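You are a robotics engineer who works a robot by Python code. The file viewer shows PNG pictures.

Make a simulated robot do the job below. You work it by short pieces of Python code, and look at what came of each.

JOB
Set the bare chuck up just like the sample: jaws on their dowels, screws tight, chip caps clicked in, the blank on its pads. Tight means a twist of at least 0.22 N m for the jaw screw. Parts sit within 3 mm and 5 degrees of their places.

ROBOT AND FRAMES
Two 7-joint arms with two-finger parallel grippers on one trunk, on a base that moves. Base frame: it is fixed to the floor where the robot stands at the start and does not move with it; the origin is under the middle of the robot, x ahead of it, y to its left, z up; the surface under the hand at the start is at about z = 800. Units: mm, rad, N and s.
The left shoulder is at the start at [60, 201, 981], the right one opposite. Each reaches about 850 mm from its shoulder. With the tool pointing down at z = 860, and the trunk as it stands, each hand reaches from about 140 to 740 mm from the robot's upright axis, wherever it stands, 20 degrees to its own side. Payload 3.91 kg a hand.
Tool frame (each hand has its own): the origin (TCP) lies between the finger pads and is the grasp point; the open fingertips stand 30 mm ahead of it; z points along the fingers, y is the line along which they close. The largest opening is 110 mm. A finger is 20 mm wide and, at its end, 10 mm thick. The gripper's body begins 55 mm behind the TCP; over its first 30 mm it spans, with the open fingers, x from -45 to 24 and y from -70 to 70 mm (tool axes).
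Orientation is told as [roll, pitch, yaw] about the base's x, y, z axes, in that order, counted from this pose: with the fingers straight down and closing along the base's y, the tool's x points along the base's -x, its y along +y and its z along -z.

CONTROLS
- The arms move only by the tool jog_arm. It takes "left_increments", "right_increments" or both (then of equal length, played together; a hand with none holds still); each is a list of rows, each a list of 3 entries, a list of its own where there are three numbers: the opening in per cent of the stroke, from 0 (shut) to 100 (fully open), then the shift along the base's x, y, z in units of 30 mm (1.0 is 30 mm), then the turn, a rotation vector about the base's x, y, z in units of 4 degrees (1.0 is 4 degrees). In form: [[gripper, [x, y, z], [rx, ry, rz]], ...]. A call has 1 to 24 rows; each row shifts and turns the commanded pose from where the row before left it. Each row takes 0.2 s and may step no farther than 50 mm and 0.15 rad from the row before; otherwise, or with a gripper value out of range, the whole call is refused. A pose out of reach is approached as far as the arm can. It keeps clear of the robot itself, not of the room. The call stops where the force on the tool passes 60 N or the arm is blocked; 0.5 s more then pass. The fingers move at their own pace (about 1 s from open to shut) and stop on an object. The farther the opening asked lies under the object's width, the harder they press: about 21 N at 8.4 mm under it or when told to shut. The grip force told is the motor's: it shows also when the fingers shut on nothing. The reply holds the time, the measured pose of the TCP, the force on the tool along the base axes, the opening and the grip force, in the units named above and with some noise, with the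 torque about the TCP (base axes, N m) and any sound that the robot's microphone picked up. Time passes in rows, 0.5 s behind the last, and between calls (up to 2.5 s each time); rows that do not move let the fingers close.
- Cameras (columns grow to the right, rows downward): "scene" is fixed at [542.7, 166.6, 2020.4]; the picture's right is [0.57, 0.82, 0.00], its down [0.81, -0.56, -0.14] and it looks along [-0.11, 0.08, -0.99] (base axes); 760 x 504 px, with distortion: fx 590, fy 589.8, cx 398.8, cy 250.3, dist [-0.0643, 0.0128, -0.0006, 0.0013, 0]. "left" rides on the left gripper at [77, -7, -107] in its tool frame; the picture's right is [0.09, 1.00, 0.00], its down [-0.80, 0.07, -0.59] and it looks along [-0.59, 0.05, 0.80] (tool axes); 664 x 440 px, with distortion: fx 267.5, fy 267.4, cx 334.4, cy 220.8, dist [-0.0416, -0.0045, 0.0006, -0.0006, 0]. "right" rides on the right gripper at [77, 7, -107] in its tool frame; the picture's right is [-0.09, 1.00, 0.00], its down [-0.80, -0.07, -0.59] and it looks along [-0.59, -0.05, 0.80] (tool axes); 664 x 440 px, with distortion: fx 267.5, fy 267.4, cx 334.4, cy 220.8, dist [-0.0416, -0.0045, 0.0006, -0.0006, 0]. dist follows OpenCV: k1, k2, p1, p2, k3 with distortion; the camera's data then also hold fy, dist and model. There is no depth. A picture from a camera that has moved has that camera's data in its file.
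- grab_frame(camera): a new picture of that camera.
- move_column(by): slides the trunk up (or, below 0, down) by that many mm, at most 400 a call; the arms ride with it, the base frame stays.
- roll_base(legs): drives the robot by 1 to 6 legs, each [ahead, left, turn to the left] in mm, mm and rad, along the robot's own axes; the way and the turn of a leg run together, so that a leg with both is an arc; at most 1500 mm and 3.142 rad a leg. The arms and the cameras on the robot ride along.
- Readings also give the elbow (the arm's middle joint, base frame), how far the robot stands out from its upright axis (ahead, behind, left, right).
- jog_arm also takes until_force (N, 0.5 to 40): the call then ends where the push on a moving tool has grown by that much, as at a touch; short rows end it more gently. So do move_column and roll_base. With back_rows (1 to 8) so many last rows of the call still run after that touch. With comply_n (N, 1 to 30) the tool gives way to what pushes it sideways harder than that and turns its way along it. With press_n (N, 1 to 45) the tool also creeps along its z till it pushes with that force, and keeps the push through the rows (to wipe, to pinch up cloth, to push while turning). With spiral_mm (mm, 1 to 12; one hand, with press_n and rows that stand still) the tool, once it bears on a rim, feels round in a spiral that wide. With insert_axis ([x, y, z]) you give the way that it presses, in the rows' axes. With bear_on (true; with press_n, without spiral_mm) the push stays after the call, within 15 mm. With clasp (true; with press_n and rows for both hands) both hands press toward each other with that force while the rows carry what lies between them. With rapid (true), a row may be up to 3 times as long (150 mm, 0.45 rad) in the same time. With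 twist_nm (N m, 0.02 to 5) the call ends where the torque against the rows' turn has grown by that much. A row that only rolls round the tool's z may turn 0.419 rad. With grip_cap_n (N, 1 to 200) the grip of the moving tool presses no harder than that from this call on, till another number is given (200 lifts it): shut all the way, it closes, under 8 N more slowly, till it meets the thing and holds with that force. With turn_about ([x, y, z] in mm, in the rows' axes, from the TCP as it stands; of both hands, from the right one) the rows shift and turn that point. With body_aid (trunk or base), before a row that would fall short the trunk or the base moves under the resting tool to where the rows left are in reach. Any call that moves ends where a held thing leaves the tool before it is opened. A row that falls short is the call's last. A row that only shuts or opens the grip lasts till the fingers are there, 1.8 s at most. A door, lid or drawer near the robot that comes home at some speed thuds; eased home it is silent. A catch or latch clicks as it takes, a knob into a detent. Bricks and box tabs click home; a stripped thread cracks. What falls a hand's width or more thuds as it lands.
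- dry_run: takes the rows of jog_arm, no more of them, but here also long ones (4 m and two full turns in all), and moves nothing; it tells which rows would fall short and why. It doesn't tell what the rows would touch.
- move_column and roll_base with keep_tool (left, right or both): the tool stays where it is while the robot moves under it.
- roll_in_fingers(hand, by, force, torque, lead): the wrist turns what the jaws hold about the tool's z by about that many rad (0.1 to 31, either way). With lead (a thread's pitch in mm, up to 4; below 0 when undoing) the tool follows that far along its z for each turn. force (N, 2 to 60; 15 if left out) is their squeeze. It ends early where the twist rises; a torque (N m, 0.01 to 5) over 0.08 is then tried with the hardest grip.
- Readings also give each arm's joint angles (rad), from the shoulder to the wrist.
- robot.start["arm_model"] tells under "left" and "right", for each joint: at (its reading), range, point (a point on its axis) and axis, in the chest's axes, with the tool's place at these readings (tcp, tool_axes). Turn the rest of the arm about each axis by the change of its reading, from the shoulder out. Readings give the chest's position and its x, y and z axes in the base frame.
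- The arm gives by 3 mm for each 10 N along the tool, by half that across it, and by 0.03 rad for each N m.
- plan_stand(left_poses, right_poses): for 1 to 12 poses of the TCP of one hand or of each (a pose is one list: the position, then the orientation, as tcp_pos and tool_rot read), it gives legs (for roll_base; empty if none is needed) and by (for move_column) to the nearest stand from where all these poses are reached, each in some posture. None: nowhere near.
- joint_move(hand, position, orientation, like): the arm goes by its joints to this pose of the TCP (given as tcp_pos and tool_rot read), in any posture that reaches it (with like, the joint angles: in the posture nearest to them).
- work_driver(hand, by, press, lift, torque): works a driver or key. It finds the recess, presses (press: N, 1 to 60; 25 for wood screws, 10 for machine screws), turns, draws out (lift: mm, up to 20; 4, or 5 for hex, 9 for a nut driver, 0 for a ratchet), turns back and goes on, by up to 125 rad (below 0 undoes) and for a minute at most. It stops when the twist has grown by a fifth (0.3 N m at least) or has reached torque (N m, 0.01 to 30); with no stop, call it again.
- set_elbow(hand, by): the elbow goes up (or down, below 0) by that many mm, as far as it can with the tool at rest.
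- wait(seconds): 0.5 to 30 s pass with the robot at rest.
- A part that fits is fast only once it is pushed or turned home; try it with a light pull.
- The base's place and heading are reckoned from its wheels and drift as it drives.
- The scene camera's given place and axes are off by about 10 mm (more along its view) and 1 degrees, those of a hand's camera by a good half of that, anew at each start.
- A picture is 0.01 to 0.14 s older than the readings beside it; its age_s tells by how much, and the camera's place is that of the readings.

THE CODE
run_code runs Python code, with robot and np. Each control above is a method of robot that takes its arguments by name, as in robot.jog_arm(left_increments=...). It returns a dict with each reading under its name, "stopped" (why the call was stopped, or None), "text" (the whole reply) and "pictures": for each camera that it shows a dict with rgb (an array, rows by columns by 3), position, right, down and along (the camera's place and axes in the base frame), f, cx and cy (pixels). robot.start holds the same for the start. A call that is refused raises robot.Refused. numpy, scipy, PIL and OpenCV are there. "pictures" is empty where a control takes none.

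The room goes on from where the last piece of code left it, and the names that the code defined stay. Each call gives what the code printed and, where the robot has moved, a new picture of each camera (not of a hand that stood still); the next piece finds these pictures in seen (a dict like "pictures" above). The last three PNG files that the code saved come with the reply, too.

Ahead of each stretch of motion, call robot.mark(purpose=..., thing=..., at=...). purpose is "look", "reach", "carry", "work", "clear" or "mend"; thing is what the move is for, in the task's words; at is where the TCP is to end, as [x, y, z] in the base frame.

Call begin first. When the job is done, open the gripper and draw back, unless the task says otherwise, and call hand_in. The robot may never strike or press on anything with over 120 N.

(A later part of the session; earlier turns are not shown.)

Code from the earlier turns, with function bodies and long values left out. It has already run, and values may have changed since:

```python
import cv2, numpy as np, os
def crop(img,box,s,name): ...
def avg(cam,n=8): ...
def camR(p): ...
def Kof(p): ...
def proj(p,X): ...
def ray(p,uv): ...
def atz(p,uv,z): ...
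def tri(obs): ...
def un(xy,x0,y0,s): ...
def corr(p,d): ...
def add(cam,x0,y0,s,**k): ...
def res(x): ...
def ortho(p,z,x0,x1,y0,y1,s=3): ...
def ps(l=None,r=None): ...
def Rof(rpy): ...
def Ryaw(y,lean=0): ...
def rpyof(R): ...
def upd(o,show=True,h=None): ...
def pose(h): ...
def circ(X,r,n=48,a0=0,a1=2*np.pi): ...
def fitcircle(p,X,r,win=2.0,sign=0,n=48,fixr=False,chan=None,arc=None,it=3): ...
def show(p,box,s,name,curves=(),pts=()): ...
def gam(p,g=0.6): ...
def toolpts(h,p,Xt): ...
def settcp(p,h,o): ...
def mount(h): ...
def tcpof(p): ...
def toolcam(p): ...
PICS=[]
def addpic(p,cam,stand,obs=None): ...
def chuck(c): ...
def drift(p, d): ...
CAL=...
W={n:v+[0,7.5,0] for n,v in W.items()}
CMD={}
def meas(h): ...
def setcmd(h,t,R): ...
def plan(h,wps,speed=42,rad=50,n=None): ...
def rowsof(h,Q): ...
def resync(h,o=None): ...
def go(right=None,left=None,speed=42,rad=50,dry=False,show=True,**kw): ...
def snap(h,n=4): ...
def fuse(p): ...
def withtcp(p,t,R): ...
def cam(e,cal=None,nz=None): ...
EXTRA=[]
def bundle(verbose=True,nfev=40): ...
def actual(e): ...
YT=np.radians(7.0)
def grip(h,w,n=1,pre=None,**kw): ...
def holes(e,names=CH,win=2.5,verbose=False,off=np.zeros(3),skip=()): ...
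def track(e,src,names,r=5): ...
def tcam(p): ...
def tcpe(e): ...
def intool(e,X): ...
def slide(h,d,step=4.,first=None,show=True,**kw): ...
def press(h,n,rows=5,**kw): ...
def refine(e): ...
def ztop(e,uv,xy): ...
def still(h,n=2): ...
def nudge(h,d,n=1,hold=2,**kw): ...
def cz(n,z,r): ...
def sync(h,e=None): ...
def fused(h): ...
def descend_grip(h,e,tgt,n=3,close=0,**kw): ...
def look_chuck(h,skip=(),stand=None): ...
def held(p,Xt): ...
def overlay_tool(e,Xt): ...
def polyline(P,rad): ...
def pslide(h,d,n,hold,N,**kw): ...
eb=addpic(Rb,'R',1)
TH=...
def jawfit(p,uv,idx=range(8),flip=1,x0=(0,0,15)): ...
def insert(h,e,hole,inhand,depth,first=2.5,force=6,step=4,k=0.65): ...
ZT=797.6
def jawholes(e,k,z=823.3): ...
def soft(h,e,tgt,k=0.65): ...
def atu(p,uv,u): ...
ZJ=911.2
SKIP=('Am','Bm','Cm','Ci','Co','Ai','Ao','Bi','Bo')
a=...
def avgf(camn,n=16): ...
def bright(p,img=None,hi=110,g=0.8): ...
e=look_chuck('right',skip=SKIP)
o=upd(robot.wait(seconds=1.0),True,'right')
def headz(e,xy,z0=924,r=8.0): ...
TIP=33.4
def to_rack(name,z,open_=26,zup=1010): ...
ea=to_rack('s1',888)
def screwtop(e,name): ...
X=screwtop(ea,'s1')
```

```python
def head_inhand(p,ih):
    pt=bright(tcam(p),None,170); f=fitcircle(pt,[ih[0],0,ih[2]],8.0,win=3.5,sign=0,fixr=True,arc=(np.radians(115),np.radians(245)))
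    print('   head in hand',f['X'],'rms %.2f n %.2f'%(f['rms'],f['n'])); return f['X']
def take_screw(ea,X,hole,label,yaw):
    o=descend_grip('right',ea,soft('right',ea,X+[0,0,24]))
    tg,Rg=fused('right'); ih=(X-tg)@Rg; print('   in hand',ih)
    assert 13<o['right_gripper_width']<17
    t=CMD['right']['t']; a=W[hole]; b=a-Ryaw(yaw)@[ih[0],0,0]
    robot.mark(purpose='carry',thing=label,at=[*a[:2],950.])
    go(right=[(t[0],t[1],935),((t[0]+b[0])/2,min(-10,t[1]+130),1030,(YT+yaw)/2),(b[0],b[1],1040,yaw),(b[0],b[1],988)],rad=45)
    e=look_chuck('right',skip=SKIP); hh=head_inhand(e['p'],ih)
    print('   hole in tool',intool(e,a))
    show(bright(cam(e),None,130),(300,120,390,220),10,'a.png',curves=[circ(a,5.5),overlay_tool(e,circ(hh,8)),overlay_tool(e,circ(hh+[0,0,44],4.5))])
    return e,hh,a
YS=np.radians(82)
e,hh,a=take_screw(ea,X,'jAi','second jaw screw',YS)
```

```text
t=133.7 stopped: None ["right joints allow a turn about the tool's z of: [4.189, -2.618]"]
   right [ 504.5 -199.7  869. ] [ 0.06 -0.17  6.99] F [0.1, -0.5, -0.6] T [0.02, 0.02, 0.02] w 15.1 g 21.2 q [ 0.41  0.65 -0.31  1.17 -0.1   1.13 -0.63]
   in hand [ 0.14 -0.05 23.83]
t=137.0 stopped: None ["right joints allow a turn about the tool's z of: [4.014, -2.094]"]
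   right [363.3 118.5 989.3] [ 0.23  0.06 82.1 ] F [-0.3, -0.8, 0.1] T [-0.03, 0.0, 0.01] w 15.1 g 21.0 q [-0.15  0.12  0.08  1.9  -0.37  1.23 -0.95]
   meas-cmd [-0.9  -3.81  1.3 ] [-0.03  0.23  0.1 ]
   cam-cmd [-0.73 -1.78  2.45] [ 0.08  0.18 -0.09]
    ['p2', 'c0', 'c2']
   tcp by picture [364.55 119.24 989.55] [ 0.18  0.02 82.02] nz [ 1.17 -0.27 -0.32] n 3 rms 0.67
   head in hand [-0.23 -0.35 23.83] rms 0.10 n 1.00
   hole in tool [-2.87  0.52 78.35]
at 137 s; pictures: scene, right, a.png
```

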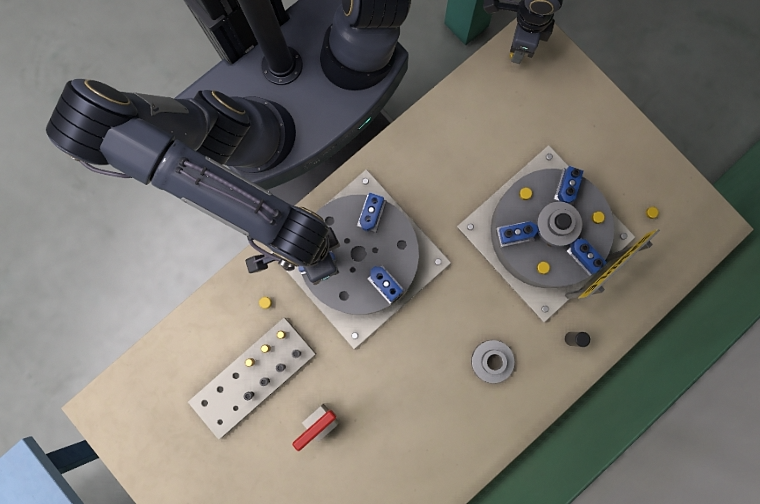

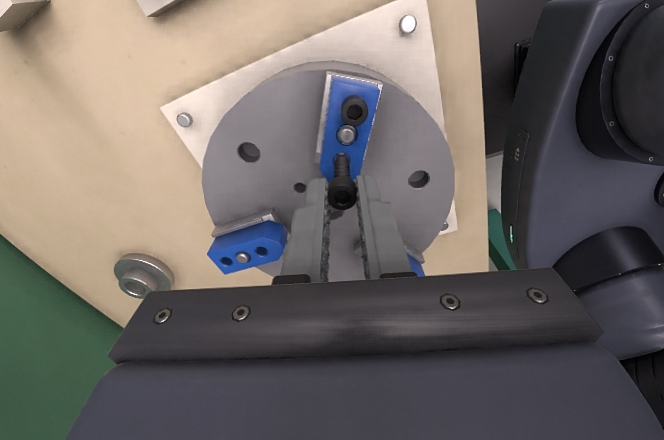

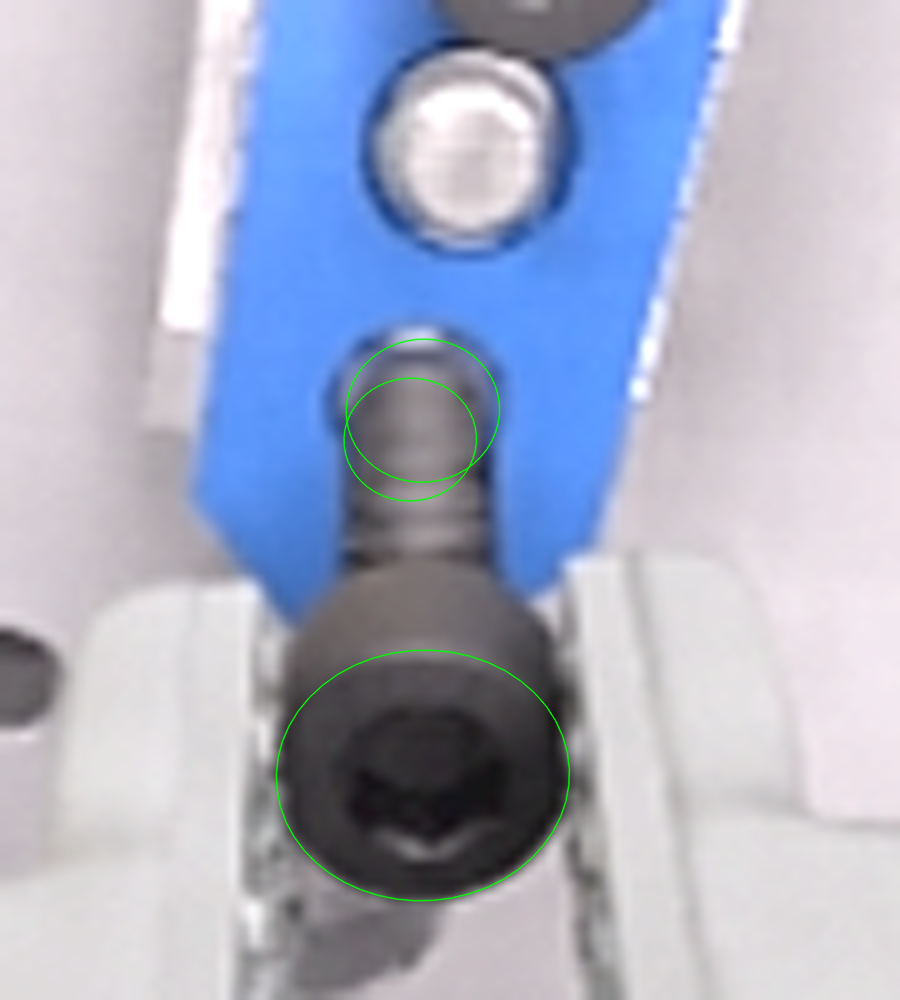

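```python
t,R=tcpe(e); hole=a+R@[0.5,-0.45,0]
o=insert('right',e,hole,[hh[0],0.05,hh[2]+44],33,force=6,step=5,k=0.75)
tg,Rg=fused('right'); print('head top',tg[2]-hh[2])
```

```text
shift [  0.24   2.13 -10.52] track err [ 0.35 -3.07  1.55] -> [  0.33   1.63 -10.52]
t=139.7 stopped: stopped in row 10 (right hand): the force on the tool changed by as much as was asked; the commanded pose now lies on the row's line, as far along as the tool got ["right joints allow a turn about the tool's z of: [4.014, -2.094]", "stopped in row 10 (right hand): the force on the tool changed by as much as was asked; the commanded pose now lies on the row's line, as far along as the tool got"]
   right [362.9 122.8 948.5] [ 0.29  0.17 82.05] F [-2.6, -0.9, 0.5] T [-0.01, 0.03, -0.02] w 15.0 g 21.5 q [-0.13  0.18  0.07  1.98 -0.4   1.1  -0.92]
head top 924.4952928294102
at 140 s; pictures: scene, right
```

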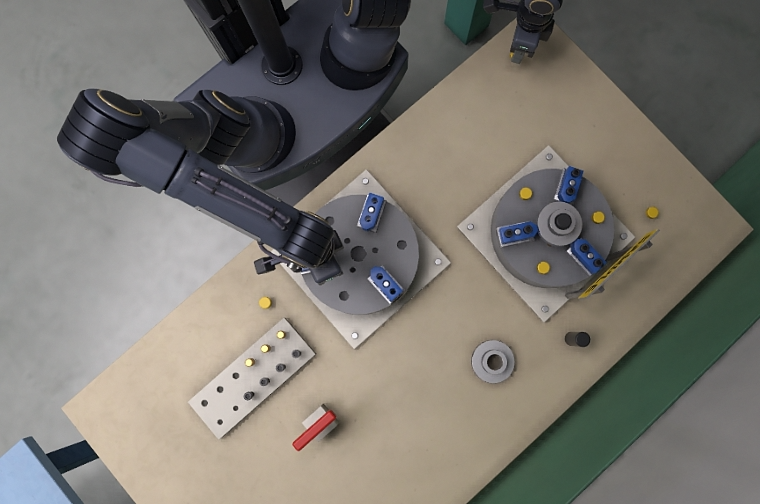

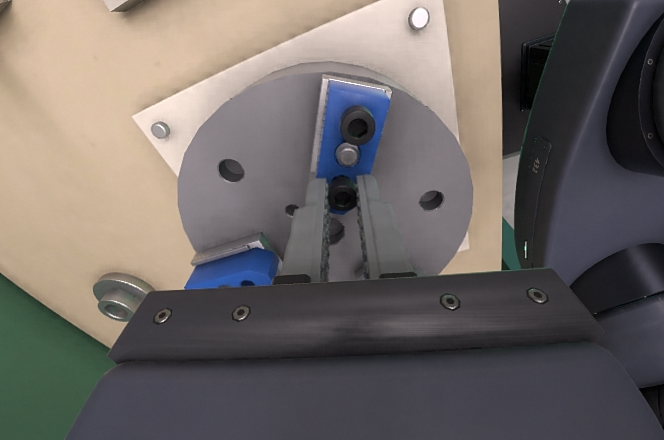

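```python
def twist(h,ang,dz,hh,shift=(0,0),**kw):
    wv=np.array([.5,.9,1,1,1,1,1,1,1,.9,.5]); wv/=wv.sum(); g=CMD[h]['g']; R=CMD[h]['R']
    rows=[[g,[shift[0]*(i==0)/30,shift[1]*(i==0)/30,dz*w/30],[0,0,float(np.degrees(-ang*w)/4)]] for i,w in enumerate(wv)]
    rows[0][1]=[0,0,0]
    for r_ in rows: r_[1]=[0,0,0]; 
    rows=[[g,[shift[0]/30,shift[1]/30,dz/30],[0,0,0]]]+[[g,[0,0,0],(np.degrees(R[:,2]*ang*w)/4).tolist()] for w in wv]
    o=upd(robot.jog_arm(**{h+'_increments':rows},**kw),True,h); resync(h)
    CMD[h]['yl']=(CMD[h]['yl'][0]-ang if not o['stopped'] else rpyof(CMD[h]['R'])[2],0.); return o
robot.mark(purpose='work',thing='second jaw screw: start the thread',at=[*a[:2],948.])
o=twist('right',np.pi,-0.9,hh,shift=(-0.3,-0.1))
e=look_chuck('right',skip=SKIP)
```

```text
t=142.5 stopped: None ["right joints allow a turn about the tool's z of: [0.873, -5.236]"]
   right [362.9 120.4 946.2] [ -1.2   -0.92 -98.03] F [-7.1, -3.6, 3.6] T [-0.1, 0.04, 0.01] w 15.1 g 21.4 q [-0.41  0.2  -0.25  1.97 -0.34  1.09  2.16]
   cam-cmd [0.47 0.77 0.41] [-0.06  0.04  0.11]
    []
Traceback (most recent call last):
  File "code24", line 9, in look_chuck
    p=snap(h); e=addpic(p,'R' if h=='right' else 'L',CAL['cur']); print('   ',holes(e,skip=skip)); refine(e); return e
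                                                                                                   ~~~~~~^^^
  File "code19", line 10, in refine
    q=least_squares(lambda z:np.r_[((proj(cam(e,None,z),X)-uv)/sg).ravel(),z/[1,1,1,.0015,.0015,.0015]],np.zeros(6),loss='soft_l1',x_scale=[1,1,1,.002,.002,.002]); e['nz']=q.x
  File "code19", line 10, in <lambda>
    q=least_squares(lambda z:np.r_[((proj(cam(e,None,z),X)-uv)/sg).ravel(),z/[1,1,1,.0015,.0015,.0015]],np.zeros(6),loss='soft_l1',x_scale=[1,1,1,.002,.002,.002]); e['nz']=q.x
                                     ~~~~^^^^^^^^^^^^^^^^^
  File "code5", line 12, in proj
    X=np.atleast_2d(np.array(X,float)); c=(X-p['position'])@camR(p)
                                           ~^~~~~~~~~~~~~~
ValueError: operands could not be broadcast together with shapes (1,0) (3,)
at 142 s; pictures: scene, right
```

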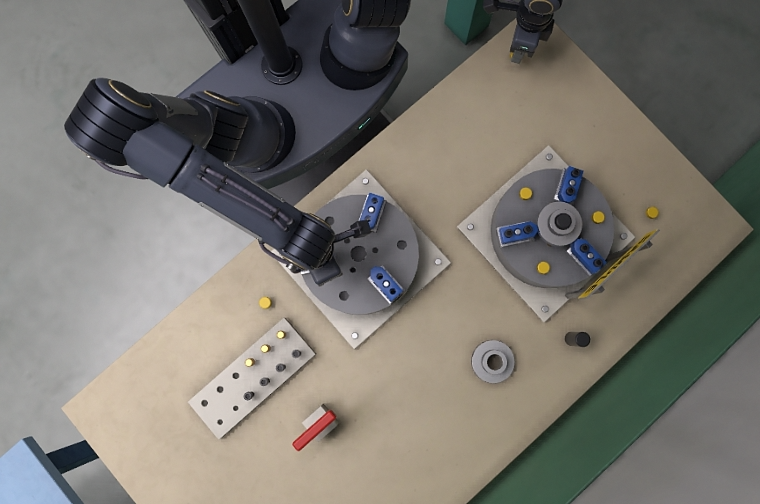

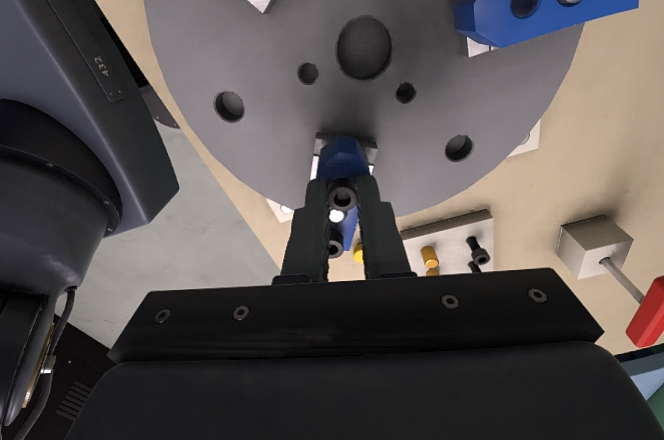

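```python
robot.mark(purpose='clear',thing='second jaw screw',at=[*a[:2],1000.])
o=grip('right',26)
e=PICS[-1]; print(holes(e,skip=SKIP,win=5,verbose=True))
_refine=refine
def refine(e):
    if len([n for n in e['obs'] if n in W])==0: print('   no features'); return tcpe(e)
    return _refine(e)
def look_chuck(h,skip=()):
    p=snap(h); e=addpic(p,'R' if h=='right' else 'L',CAL['cur']); ns=holes(e,skip=skip,win=4.5); refine(e); ns=holes(e,skip=skip,win=1.5); print('   ',ns); refine(e); return e
refine(e)
e=look_chuck('right',skip=SKIP)
show(bright(cam(e),None,170),(270,110,420,280),6,'a.png',curves=[circ([*W[n][:2],924.5],8) for n in ('Ai','Ao')]+[circ([*W['Am'][:2],913.5],5)])
bundle()
```

```text
t=144.6 stopped: None ["right joints allow a turn about the tool's z of: [0.873, -5.236]"]
   right [363.3 119.9 946.1] [ -1.32  -0.86 -97.98] F [-0.6, -0.6, -0.1] T [-0.01, 0.0, 0.02] w 26.0 g 0.0 q [-0.41  0.2  -0.25  1.97 -0.34  1.09  2.16]
ctr False [-1.83 -1.4   0.  ] r 15.26 rms 0.17 n 0.83
p0 False [-2.01 -1.95  0.  ] r 5.98 rms 0.50 n 0.92
p2 False [-1.75 -2.16  0.  ] r 5.92 rms 0.45 n 0.98
c0 False [-1.52 -1.73  0.  ] r 9.29 rms 0.51 n 0.90
c2 False [-2.07 -1.31  0.  ] r 9.01 rms 0.30 n 0.88
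[]
   no features
   cam-cmd [0.6  0.67 0.76] [-0.09  0.07 -0.06]
   tcp by picture [365.61 122.02 946.44] [ -1.28  -0.93 -98.03] nz [ 2.21  1.53 -0.09] n 1 rms 0.15
    ['p0', 'c2']
   tcp by picture [365.6  122.22 946.52] [ -1.27  -0.93 -98.07] nz [ 2.21  1.74 -0.01] n 2 rms 0.35
S [  4.14   9.6  -14.84] [-0.32  0.06 -0.26] sd [2.25 2.37 0.95] [0.12 0.11 0.06]
R [-3.79 -3.11  4.5 ] [-0.07 -0.25  0.03] sd [0.09 0.33 0.5 ] [0.04 0.03 0.03]
L [ 4.22 -5.19 -3.75] [ 0.33  0.76 -0.64] sd [0.11 0.35 0.51] [0.06 0.04 0.03]
chuck [388.87 182.77   0.12 873.25 885.83  34.02  87.92  84.94  18.94] 7.124294589320074 sd [0.17 0.14 0.   0.57 0.57 0.04 0.07 0.07 0.04]
tool [  9.27  55.65  30.36  23.46 -63.46  24.8   45.24]
{0: (array([1.32, 0.8 ]), 0.06)}
nfev 5 rms/sig [0.4, 0.5, 0.6, 0.5, 0.5, 0.4, 0.3, 0.7, 0.9, 0.5, 0.4, 0.4, 0, 0.6, 0.1, 0.2, 0.5, 0.5, 0.4, 0.4, 0.4, 0.2, 0.4, 0.6, 0.8, 0, 0.1, 0.4, 0.1, 0, 0.7, 0.6, 0.5, 0.4, 0.4, 0.5, 0.5, 0.7, 0, 0.4, 0.7, 0.7, 1.0, 1.0, 0.1, 0.5, 0.3]
nz last [[-0.55  0.11  0.21  0.01  0.01 -0.03]
 [ 0.28  0.28 -0.11 -0.   -0.02  0.02]
 [-0.   -0.    0.   -0.   -0.    0.  ]
 [ 1.06  0.62  0.06  0.01 -0.02 -0.02]]
at 145 s; pictures: scene, right, a.png
```

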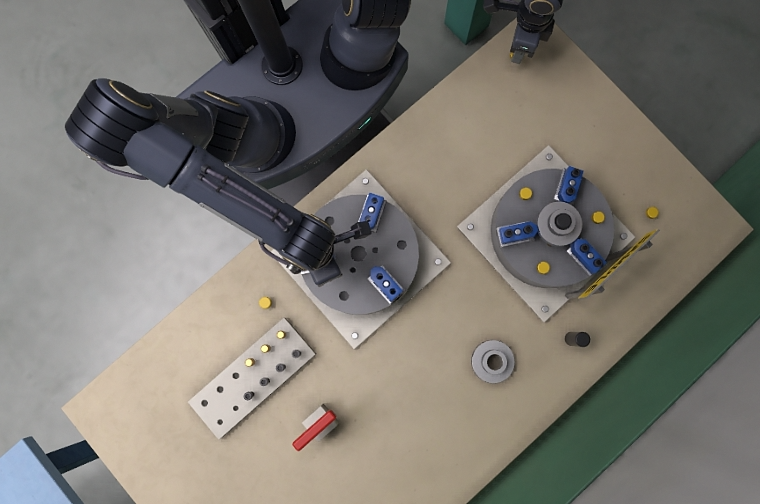

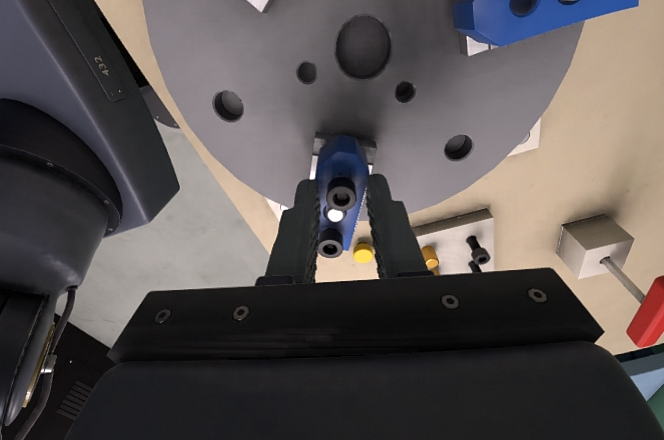

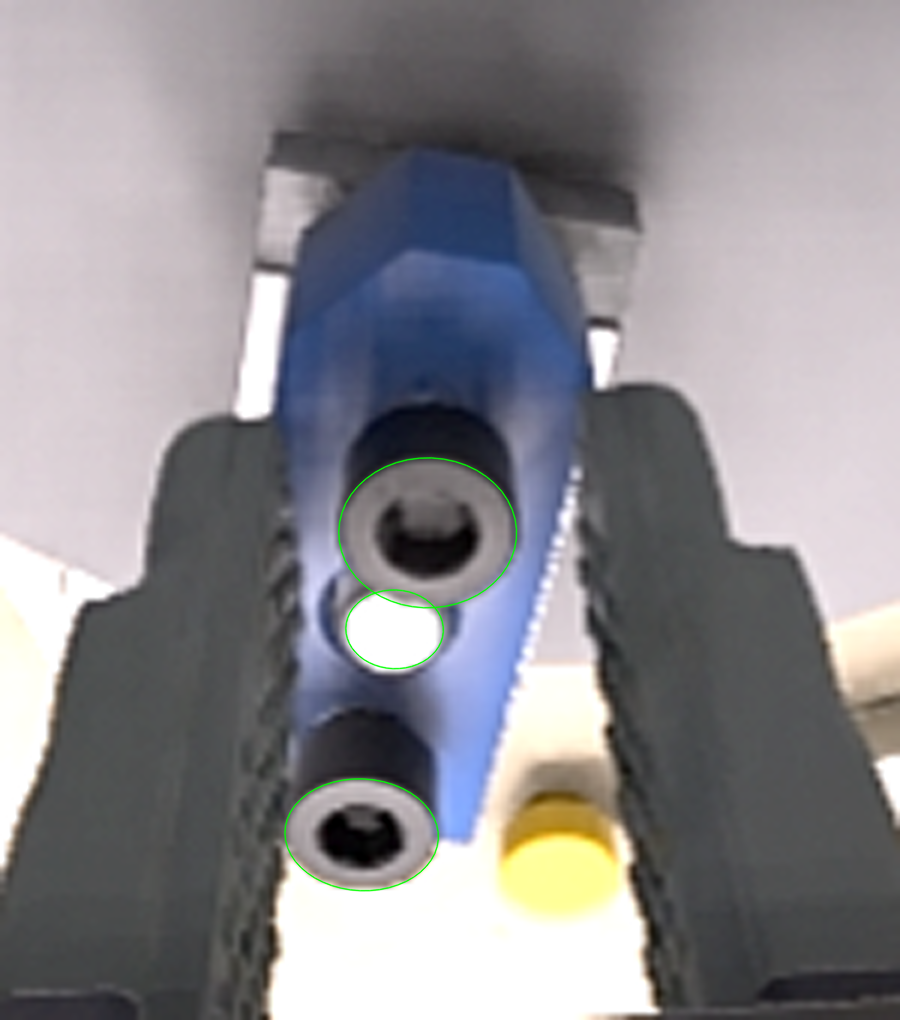

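```python
EXTRA[0]=lambda c,D:np.array([(D[n][2]-(D['r0'][2]+D['r1'][2])/2)/.3 if n in D else 0. for n in ('hd0','hd1','hd2')])
def derived():
    global ZM,ZJ,ZT,TH,TIP,ZF
    ZM=CAL['ch'][4]; ZF=CAL['ch'][3]; ZJ=ZM+26; ZT=ZM-87.6; TH=CAL['ch'][2]; TIP=33.4-(ZM-885.17)
    for k in 'ABC':
        for j in 'io': W['j'+k+j]=np.array([*W[k+j][:2],ZJ])
bundle(False); derived(); print(CAL['ch'],[W[n] for n in ('s2','s3','s4','s5','hd1','r0')])
def twist(h,ang,dz,shift=(0,0),**kw):
    wv=np.array([.5,.9,1,1,1,1,1,1,1,.9,.5]); wv/=wv.sum(); g=CMD[h]['g']
    rows=[[g,[shift[0]/30,shift[1]/30,dz/30],[0,0,0]]]+[[g,[0,0,0],[0,0,float(np.degrees(-ang*w)/4)]] for w in wv]
    o=upd(robot.jog_arm(**{h+'_increments':rows},**kw),True,h); resync(h)
    CMD[h]['yl']=(CMD[h]['yl'][0]-ang if not o['stopped'] else rpyof(CMD[h]['R'])[2],0.); return o
sync('right')
robot.mark(purpose='reach',thing='third jaw screw',at=[*W['s2'][:2],869.])
ea=to_rack('s2',888); X=screwtop(ea,'s2')
assert np.linalg.norm(intool(ea,X)[:2])<4.5
e,hh,a=take_screw(ea,X,'jCi','third jaw screw',YS)
```

```text
[388.79 182.72   0.12 874.24 886.81  34.03  87.92  84.95  18.94] [array([ 497.19, -157.01,  847.62]), array([ 491.93, -115.52,  847.27]), array([486.68, -73.91, 847.13]), array([481.47, -32.22, 847.94]), array([ 452.49, -205.47,  815.47]), array([ 436.72, -274.97,  815.52])]
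t=148.7 stopped: None ["right joints allow a turn about the tool's z of: [4.189, -2.793]"]
   right [ 498.9 -153.6  888.7] [0.57 0.8  6.99] F [0.1, 0.0, 0.3] T [-0.01, 0.0, -0.03] w 26.0 g 0.0 q [ 0.35  0.57 -0.26  1.27 -0.17  1.15 -0.51]
   meas-cmd [1.71 3.41 0.7 ] [ 0.47  0.87 -0.01]
   cam-cmd [ 1.32  3.19 -0.21] [ 0.45  0.77 -0.12]
   tcp by picture [ 499.14 -154.57  888.1 ] [0.57 0.75 6.85] nz [ 0.44 -0.86 -0.15] n 3 rms 0.71
   part in tool [ 1.7  -2.59 40.48]
   head by picture [ 0.25 -0.48  0.  ] 0.11166137536975337
t=150.3 stopped: None ["right joints allow a turn about the tool's z of: [4.189, -2.793]"]
   right [ 498.7 -159.1  873.4] [0.46 0.34 6.93] F [-0.6, 1.3, -0.1] T [-0.02, -0.01, -0.02] w 15.0 g 20.7 q [ 0.36  0.59 -0.26  1.29 -0.16  1.1  -0.52]
   in hand [ 0.9   0.63 25.33]
t=153.8 stopped: None ["right joints allow a turn about the tool's z of: [5.061, -2.269]"]
   right [456.3 192.9 987.6] [ 0.52  0.34 81.88] F [-0.3, -0.2, -0.9] T [0.02, -0.02, 0.0] w 15.0 g 20.9 q [-0.22  0.46  0.12  1.53 -0.4   1.31 -0.85]
   meas-cmd [ 1.88  1.1  -0.4 ] [-0.27  0.56 -0.13]
   cam-cmd [ 2.77  1.97 -0.94] [-0.21  0.53 -0.15]
   tcp by picture [455.91 193.33 987.69] [ 0.51  0.32 81.91] nz [-0.83 -0.    0.36] n 5 rms 0.55
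    ['ctr', 'p0', 'p1', 'p2', 'c0']
   tcp by picture [455.91 193.34 987.67] [ 0.5   0.32 81.91] nz [-0.84  0.    0.34] n 5 rms 0.56
   head in hand [-0.38 -0.16 25.33] rms 0.12 n 1.00
   hole in tool [ 2.21  0.59 74.88]
at 154 s; pictures: scene, right, a.png
```

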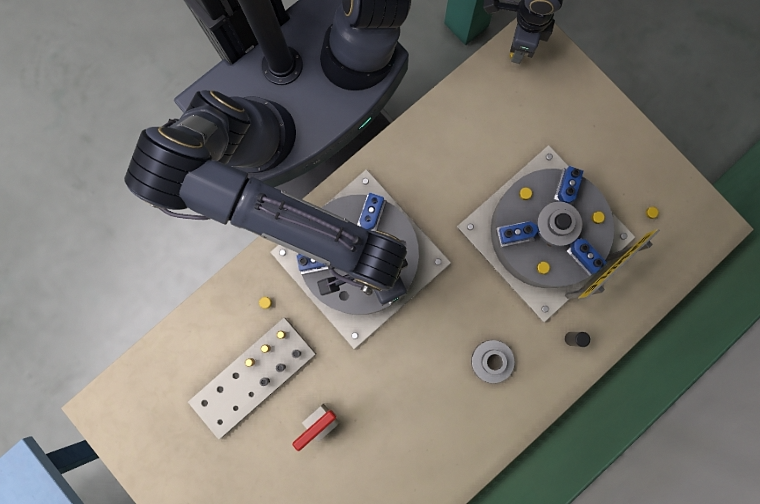

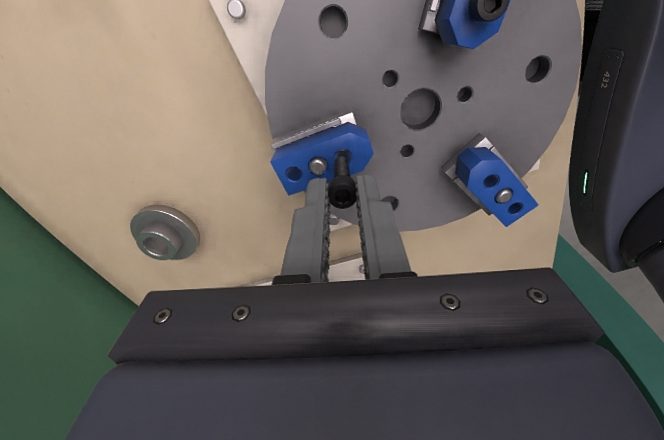

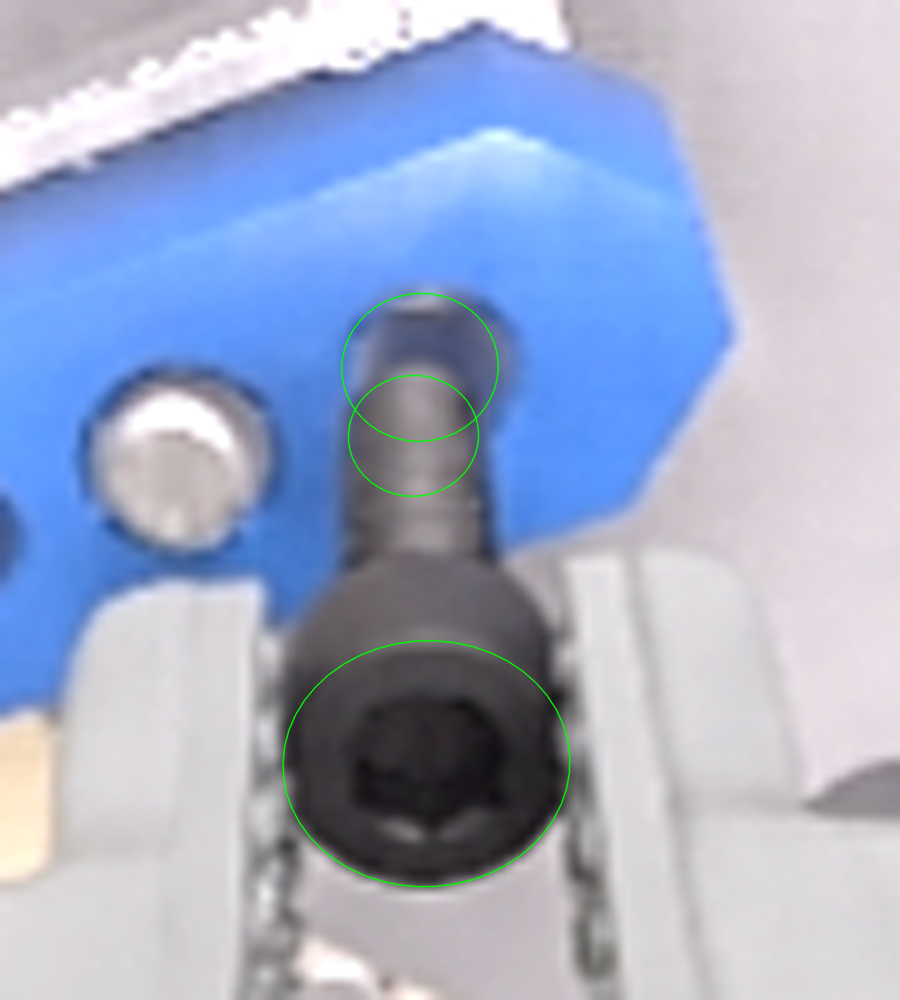

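```python
def seat_screw(e,a,dh,tip,hh,label):
    t,R=tcpe(e); hole=a+R@[dh[0],dh[1],0]
    o=insert('right',e,hole,[tip[0],tip[1],hh[2]+44],33,force=6,step=5,k=0.75)
    tg,Rg=fused('right'); top=tg[2]-hh[2]; print('   head top over jaw',top-ZJ)
    if top-ZJ>17.5: print('NOT DOWN'); return False
    F=np.array(o['right_contact_force'])
    robot.mark(purpose='work',thing=label+': start the thread',at=[*a[:2],float(tg[2])])
    o=twist('right',np.pi,-0.7,shift=np.clip(F[:2]*0.15,-.6,.6))
    robot.mark(purpose='clear',thing=label,at=[*a[:2],1000.])
    o=grip('right',26); sync('right'); return True
ok=seat_screw(e,a,(0.3,0.9),(0.5,0),hh,'third jaw screw')
if ok:
    robot.mark(purpose='reach',thing='fourth jaw screw',at=[*W['s3'][:2],871.])
    ea=to_rack('s3',890); X=screwtop(ea,'s3')
    assert np.linalg.norm(intool(ea,X)[:2])<4.5
    e,hh,a=take_screw(ea,X,'jCo','fourth jaw screw',YS)
```

```text
shift [-1.81 -1.81 -5.53] track err [ 1.49  1.53 -0.33] -> [-1.44 -1.42 -5.53]
t=155.8 stopped: None ["right joints allow a turn about the tool's z of: [5.061, -2.443]"]
   right [454.  191.7 950.6] [ 0.29  0.29 81.93] F [2.6, -0.7, 4.4] T [-0.05, -0.11, 0.02] w 15.1 g 21.1 q [-0.2   0.48  0.11  1.61 -0.42  1.19 -0.84]
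   head top over jaw 12.629022745807333
t=158.6 stopped: None ["right joints allow a turn about the tool's z of: [1.92, -5.585]"]
   right [454.1 191.5 950.5] [  0.4    0.11 -97.86] F [-1.3, -2.4, 6.4] T [-0.04, 0.03, 0.03] w 15.0 g 20.8 q [-0.66  0.53 -0.54  1.62 -0.09  1.11  2.03]
t=159.9 stopped: None ["right joints allow a turn about the tool's z of: [1.92, -5.585]"]
   right [453.9 191.4 950.3] [  0.4    0.11 -97.86] F [-0.2, -0.1, 0.7] T [0.01, 0.01, -0.03] w 26.0 g 0.1 q [-0.66  0.53 -0.54  1.62 -0.09  1.11  2.03]
t=164.1 stopped: None ["right joints allow a turn about the tool's z of: [4.189, -2.793]"]
   right [ 491.9 -115.1  886.3] [0.29 0.52 6.76] F [-0.9, 0.7, -0.2] T [-0.02, 0.0, 0.01] w 26.0 g 0.2 q [ 0.22  0.53 -0.34  1.4  -0.15  1.08 -0.45]
   meas-cmd [-0.03  0.42 -3.7 ] [ 0.22  0.55 -0.24]
   cam-cmd [-0.45  0.94 -2.97] [ 0.24  0.36 -0.16]
   tcp by picture [ 492.   -115.69  885.82] [0.3  0.42 6.8 ] nz [ 0.31 -0.85 -0.84] n 3 rms 0.30
   part in tool [-0.23 -0.02 38.55]
   head by picture [ 0.29 -0.66  0.  ] 0.09786676397981772
t=165.6 stopped: None ["right joints allow a turn about the tool's z of: [4.189, -2.793]"]
   right [ 493.3 -116.   874. ] [0.29 0.52 6.76] F [-0.4, -0.1, -0.6] T [0.01, 0.0, -0.01] w 13.7 g 21.9 q [ 0.23  0.55 -0.34  1.41 -0.15  1.04 -0.45]
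   in hand [ 0.49 -0.24 27.15]
t=168.8 stopped: None ["right joints allow a turn about the tool's z of: [4.887, -2.269]"]
   right [491.5 196.5 988.7] [ 0.17  0.29 81.88] F [0.3, 0.0, 0.4] T [-0.01, -0.03, -0.01] w 13.7 g 20.8 q [-0.26  0.55  0.04  1.39 -0.37  1.33 -0.92]
   meas-cmd [-0.45  0.41  0.7 ] [-0.26  0.21 -0.12]
   cam-cmd [-0.16  0.44 -0.82] [-0.18  0.29 -0.18]
   tcp by picture [492.04 196.51 988.25] [ 0.2   0.25 81.87] nz [ 0.39 -0.    0.31] n 6 rms 0.66
    ['ctr', 'p0', 'p1', 'c0', 'c1']
   tcp by picture [492.04 196.5  988.27] [ 0.2   0.25 81.87] nz [ 0.39 -0.01  0.33] n 6 rms 0.65
   head in hand [ 0.   -0.33 27.15] rms 0.14 n 1.00
   hole in tool [ 0.58 -0.22 75.46]
at 169 s; pictures: scene, right, a.png
```

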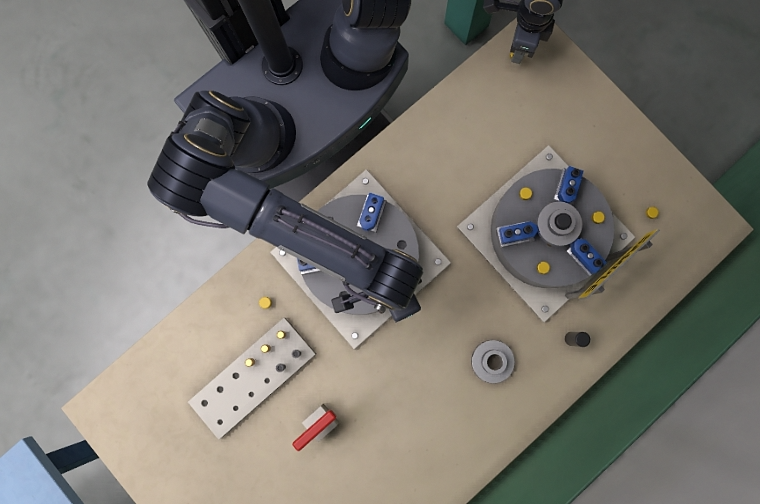

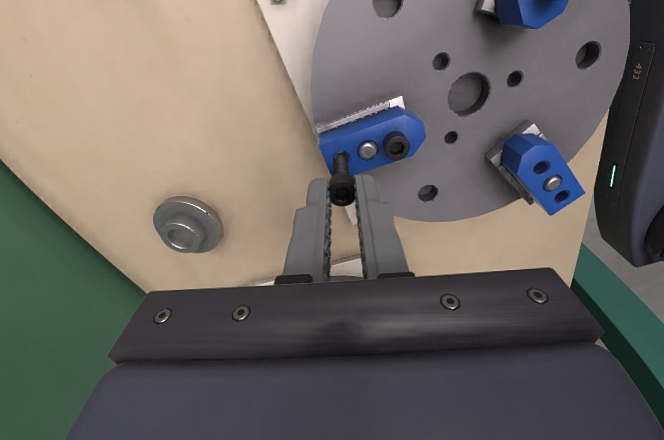

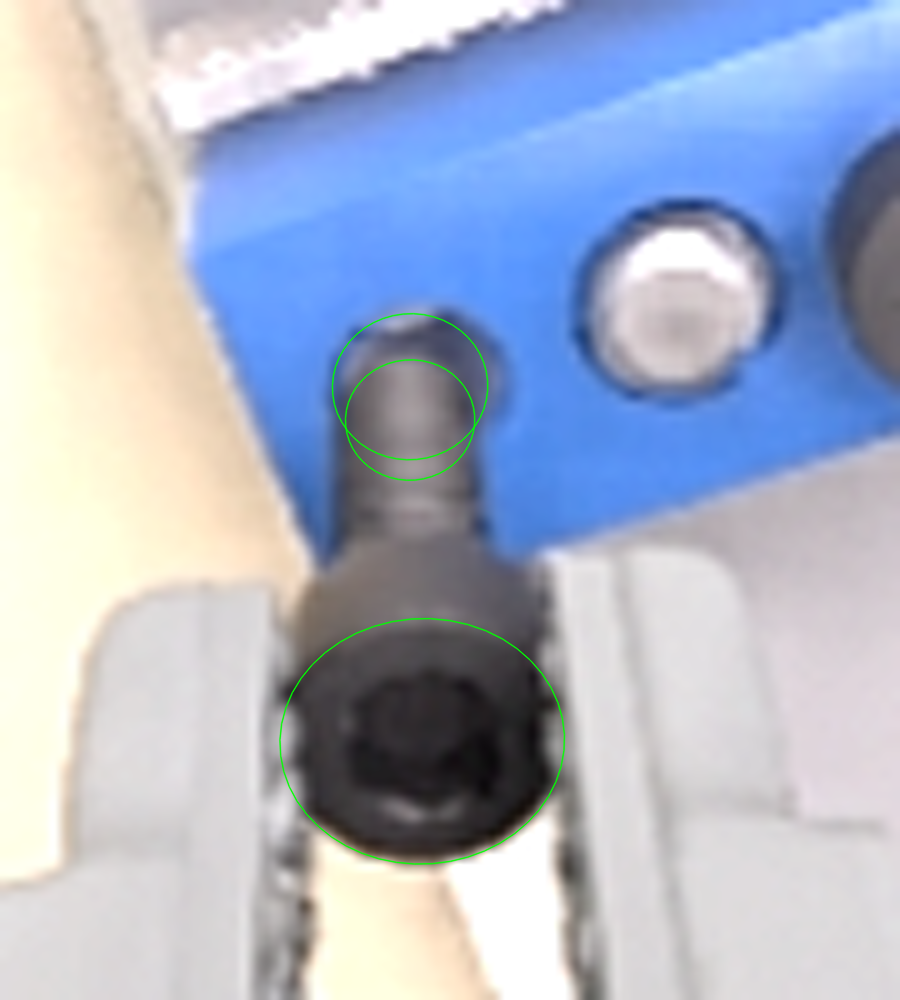

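```python
def soft(h,e,tgt,k=0.65):
    t,R=tcpe(e); err=t-CMD[h]['t']; a=np.array(tgt,float); a[:2]+=(1-k)*np.clip(err[:2],-2,2); a[2]+=0.6*np.clip(err[2],-4,4); return a
def insert(h,e,hole,inhand,depth,first=2.5,force=6,step=4,k=0.65):
    t,R=tcpe(e); d=np.array(hole)-(t+R@np.array(inhand)); err=t-CMD[h]['t']; c=d.copy(); c[:2]+=(1-k)*np.clip(err[:2],-2,2)
    print('   shift',d,'track err',err,'->',c)
    return slide(h,[0,0,c[2]-depth-2+first],step=step,first=[c[0],c[1],-first],until_force=force)
def take_screw(ea,X,hole,label,yaw):
    o=descend_grip('right',ea,soft('right',ea,X+[0,0,22.5]))
    tg,Rg=fused('right'); ih=(X-tg)@Rg; print('   in hand',ih)
    assert 13<o['right_gripper_width']<17
    t=CMD['right']['t']; a=W[hole]; b=a-Ryaw(yaw)@[ih[0],0,0]
    robot.mark(purpose='carry',thing=label,at=[*a[:2],950.])
    go(right=[(t[0],t[1],935),((t[0]+b[0])/2,min(20,t[1]+130),1030,(YT+yaw)/2),(b[0],b[1],1040,yaw),(b[0],b[1],988)],rad=45)
    e=look_chuck('right',skip=SKIP); hh=head_inhand(e['p'],ih)
    print('   hole in tool',intool(e,a))
    show(bright(cam(e),None,130),(300,120,390,220),10,'a.png',curves=[circ(a,5.5),overlay_tool(e,circ(hh,8)),overlay_tool(e,circ(hh+[0,0,44],4.5))])
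    return e,hh,a
ok=seat_screw(e,a,(0.4,0.7),(0.6,-0.45),hh,'fourth jaw screw')
if ok:
    robot.mark(purpose='reach',thing='fifth jaw screw',at=[*W['s4'][:2],870.])
    ea=to_rack('s4',890); X=screwtop(ea,'s4')
    assert np.linalg.norm(intool(ea,X)[:2])<4.5
    e,hh,a=take_screw(ea,X,'jBi','fifth jaw screw',np.radians(97))
```

```text
shift [-0.99 -0.26 -4.31] track err [0.09 0.41 0.27] -> [-0.96 -0.16 -4.31]
t=171.3 stopped: stopped in row 9 (right hand): the force on the tool changed by as much as was asked; the commanded pose now lies on the row's line, as far along as the tool got ["right joints allow a turn about the tool's z of: [4.887, -2.269]", "stopped in row 9 (right hand): the force on the tool changed by as much as was asked; the commanded pose now lies on the row's line, as far along as the tool got"]
   right [492.8 196.9 951.7] [ 0.    0.29 81.76] F [1.7, 0.1, -0.4] T [-0.01, -0.04, -0.02] w 13.7 g 20.9 q [-0.24  0.58  0.03  1.45 -0.38  1.23 -0.91]
   head top over jaw 12.533215869149103
t=174.2 stopped: None ["right joints allow a turn about the tool's z of: [1.745, -5.411]"]
   right [492.4 193.9 951.8] [  0.29  -0.29 -98.09] F [0.3, -4.5, 6.0] T [-0.22, 0.01, 0.03] w 13.7 g 20.9 q [-0.68  0.66 -0.65  1.46  0.03  1.17  1.93]
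t=175.6 stopped: None ["right joints allow a turn about the tool's z of: [1.745, -5.411]"]
   right [492.4 194.3 951.7] [  0.06  -0.23 -98.32] F [0.4, 0.5, 1.0] T [-0.02, 0.03, -0.02] w 25.5 g 0.1 q [-0.68  0.66 -0.65  1.46  0.03  1.18  1.93]
t=179.7 stopped: None ["right joints allow a turn about the tool's z of: [4.189, -2.967]"]
   right [486.7 -73.  890.9] [0.34 0.63 7.45] F [0.0, 0.6, 0.8] T [-0.01, 0.01, -0.01] w 25.5 g 0.1 q [ 0.09  0.51 -0.39  1.49 -0.15  1.05 -0.37]
   meas-cmd [0.02 0.91 0.9 ] [0.26 0.67 0.45]
   cam-cmd [-1.69  0.88  0.26] [0.17 0.56 0.41]
   tcp by picture [486.86 -73.31 889.08] [0.33 0.57 7.41] nz [ 1.01 -0.3  -1.5 ] n 3 rms 0.32
   part in tool [-0.16 -0.82 41.95]
   head by picture [ 0.48 -0.6   0.  ] 0.13547831659685225
t=181.2 stopped: None ["right joints allow a turn about the tool's z of: [4.189, -2.967]"]
   right [487.  -74.  869.3] [0.34 0.63 7.39] F [-0.6, -0.5, 0.5] T [0.02, -0.01, -0.01] w 15.1 g 21.0 q [ 0.11  0.54 -0.38  1.51 -0.15  0.99 -0.38]
   in hand [-0.03  0.25 22.01]
t=184.7 stopped: None ["right joints allow a turn about the tool's z of: [5.236, -2.269]"]
   right [351.4 235.8 989.2] [ 0.4   0.57 96.94] F [0.0, -0.6, -0.6] T [0.01, 0.01, 0.04] w 15.1 g 21.1 q [-0.44  0.29  0.1   1.83 -0.36  1.23 -0.88]
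   meas-cmd [2.44 0.47 1.2 ] [-0.62  0.33 -0.06]
   cam-cmd [ 1.03  0.6  -0.35] [-0.49  0.25 -0.12]
   tcp by picture [350.9  235.07 988.86] [ 0.36  0.56 96.91] nz [ 0.2  -0.79  0.43] n 5 rms 1.18
    ['ctr', 'p0', 'p1', 'p2', 'c0', 'c1']
   tcp by picture [350.89 235.16 988.9 ] [ 0.37  0.56 96.87] nz [ 0.19 -0.71  0.48] n 6 rms 1.18
   head in hand [ 0.04 -0.16 22.01] rms 0.12 n 0.94
   hole in tool [-1.18  1.4  76.09]
at 185 s; pictures: scene, right, a.png
```

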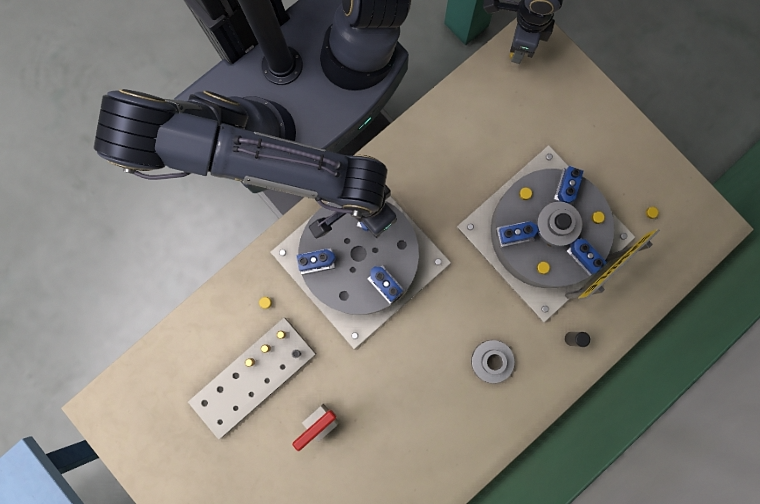

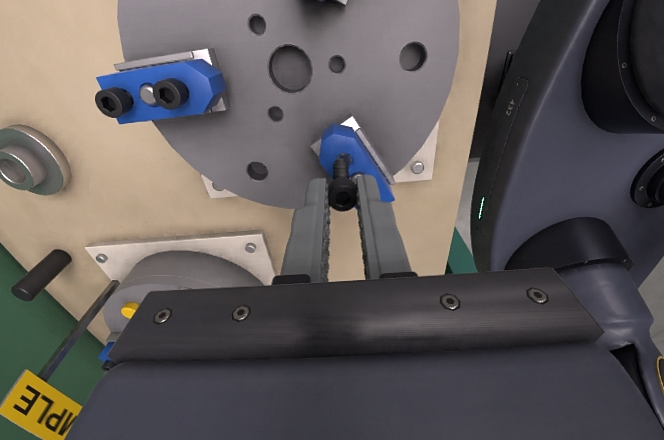

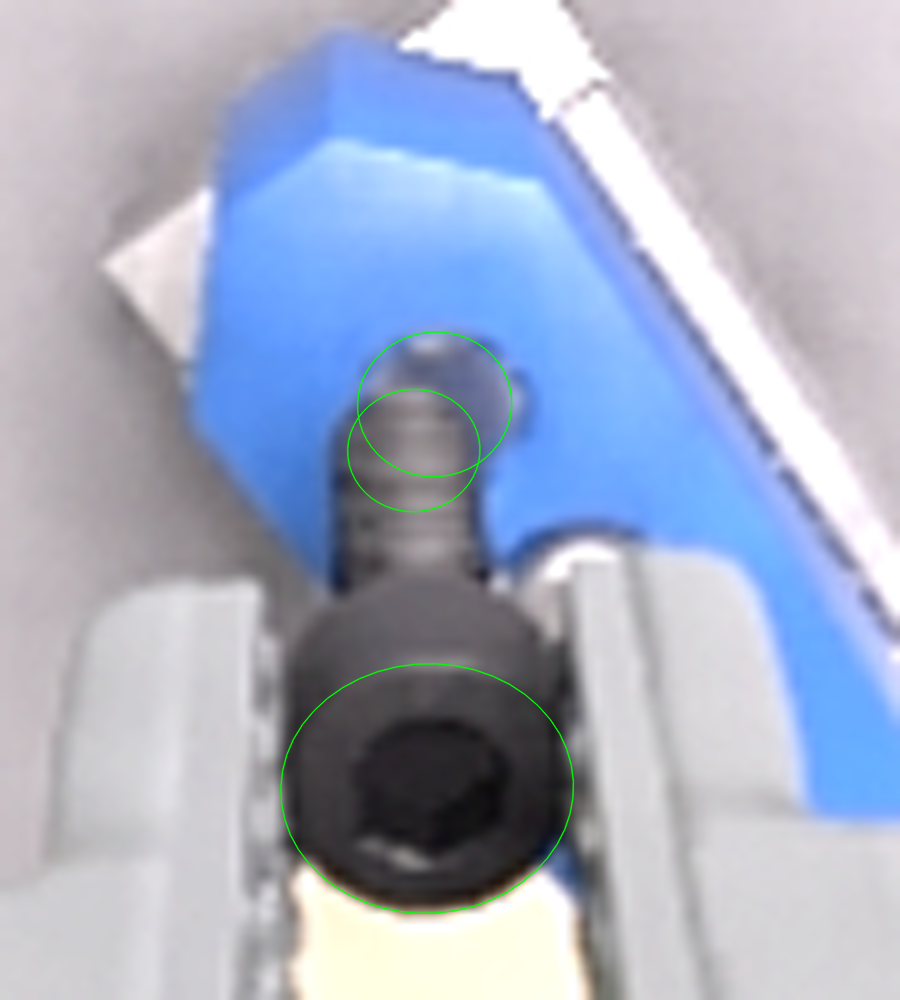

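```python
def seat_screw(e,a,dh,tip,hh,label,dz=-0.3):
    t,R=tcpe(e); hole=a+R@[dh[0],dh[1],0]
    o=insert('right',e,hole,[tip[0],tip[1],hh[2]+44],33,force=6,step=5,k=0.75)
    tg,Rg=fused('right'); top=tg[2]-hh[2]; print('   head top over jaw',top-ZJ)
    if top-ZJ>17.5: print('NOT DOWN'); return False
    F=np.array(o['right_contact_force'])
    robot.mark(purpose='work',thing=label+': start the thread',at=[*a[:2],float(tg[2])])
    o=twist('right',np.pi,dz,shift=np.clip(F[:2]*0.15,-.6,.6))
    robot.mark(purpose='clear',thing=label,at=[*a[:2],1000.])
    o=grip('right',26); sync('right'); CMD['right']['R']=Ryaw(CMD['right']['yl'][0]) if False else CMD['right']['R']; return True
eB5=e
ok=seat_screw(e,a,(0,0.6),(0.1,-0.65),hh,'fifth jaw screw',dz=0.2)
if ok:
    robot.mark(purpose='reach',thing='sixth jaw screw',at=[*W['s5'][:2],871.])
    t=CMD['right']['t']; s=W['s5']; y_=CMD['right']['yl'][0]
    go(right=[(t[0],t[1],1010),(440,60,1000,y_+0.7*(YT-y_)),(s[0],s[1],975,YT),(s[0],s[1],890)],rad=45)
    p=snap('right'); ea=addpic(p,'R',1); print('   part in tool',intool(ea,s))
    X=screwtop(ea,'s5')
    assert np.linalg.norm(intool(ea,X)[:2])<4.5
    e,hh,a=take_screw(ea,X+[0,0,1],'jBo','sixth jaw screw',np.radians(97)); hh=head_inhand(e['p'],hh+[0,0,1])
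```

```text
shift [ -2.84   0.85 -10.08] track err [ 1.93 -0.17  0.9 ] -> [ -2.36   0.8  -10.08]
t=187.4 stopped: stopped in row 10 (right hand): the force on the tool changed by as much as was asked; the commanded pose now lies on the row's line, as far along as the tool got ["right joints allow a turn about the tool's z of: [5.236, -2.269]", "stopped in row 10 (right hand): the force on the tool changed by as much as was asked; the commanded pose now lies on the row's line, as far along as the tool got"]
   right [348.6 237.4 947.9] [-0.17  0.63 97.46] F [3.2, 1.0, -1.8] T [0.06, -0.09, 0.03] w 15.1 g 20.9 q [-0.42  0.34  0.09  1.92 -0.39  1.1  -0.86]
   head top over jaw 13.927000932943884
t=190.3 stopped: None ["right joints allow a turn about the tool's z of: [2.094, -5.411]"]
   right [349.  235.  947.4] [  0.69   0.23 -82.62] F [6.9, -5.9, -0.1] T [-0.11, -0.13, 0.02] w 15.0 g 21.0 q [-0.85  0.36 -0.44  1.93 -0.2   1.03  2.1 ]
t=192.0 stopped: None ["right joints allow a turn about the tool's z of: [2.094, -5.411]"]
   right [349.4 235.1 947.4] [  0.46   0.06 -82.96] F [-0.2, -0.3, -0.7] T [0.0, -0.02, 0.0] w 25.9 g 0.1 q [-0.85  0.36 -0.44  1.93 -0.2   1.03  2.1 ]
t=195.7 stopped: None ["right joints allow a turn about the tool's z of: [4.189, -2.967]"]
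   right [479.8 -31.8 889.5] [-0.29  0.57  7.1 ] F [0.2, -0.2, 0.0] T [0.0, 0.0, 0.03] w 25.9 g 0.1 q [-0.02  0.48 -0.4   1.58 -0.19  1.01 -0.25]
   meas-cmd [-1.67  0.42 -0.5 ] [-0.35  0.53  0.11]
   cam-cmd [-1.94  1.9  -0.47] [-0.34  0.49  0.01]
   part in tool [-2.05 -1.17 41.56]
   head by picture [ 0.37 -0.83  0.  ] 0.09621471561151543
t=197.2 stopped: None ["right joints allow a turn about the tool's z of: [4.189, -3.142]"]
   right [482.  -31.6 871.5] [-0.29  0.69  7.1 ] F [-0.5, 0.4, -0.2] T [0.0, -0.01, 0.01] w 14.8 g 20.9 q [ 0.01  0.52 -0.39  1.59 -0.18  0.96 -0.26]
   in hand [-0.76 -1.58 21.84]
t=200.9 stopped: None ["right joints allow a turn about the tool's z of: [4.538, -2.967]"]
   right [323.5 264.1 986.4] [-0.17  0.4  97.  ] F [-0.1, -0.2, -0.9] T [0.02, 0.02, -0.02] w 14.8 g 21.1 q [-0.58  0.3   0.07  1.87 -0.33  1.21 -0.79]
   meas-cmd [-2.69 -0.7  -1.6 ] [-0.38 -0.22  0.  ]
   cam-cmd [-3.11 -0.22 -1.55] [-0.25 -0.11 -0.13]
   tcp by picture [323.39 264.69 986.05] [-0.12  0.33 96.98] nz [ 0.1   0.35 -0.37] n 3 rms 0.34
    ['p0', 'p1', 'c1']
   tcp by picture [323.39 264.64 986.08] [-0.12  0.34 97.  ] nz [ 0.09  0.3  -0.34] n 3 rms 0.45
   head in hand [-0.26 -0.29 21.84] rms 0.19 n 1.00
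   hole in tool [-1.01 -2.65 73.27]
   head in hand [-0.95 -0.32 22.84] rms 0.18 n 1.00
at 201 s; pictures: scene, right, a.png
```

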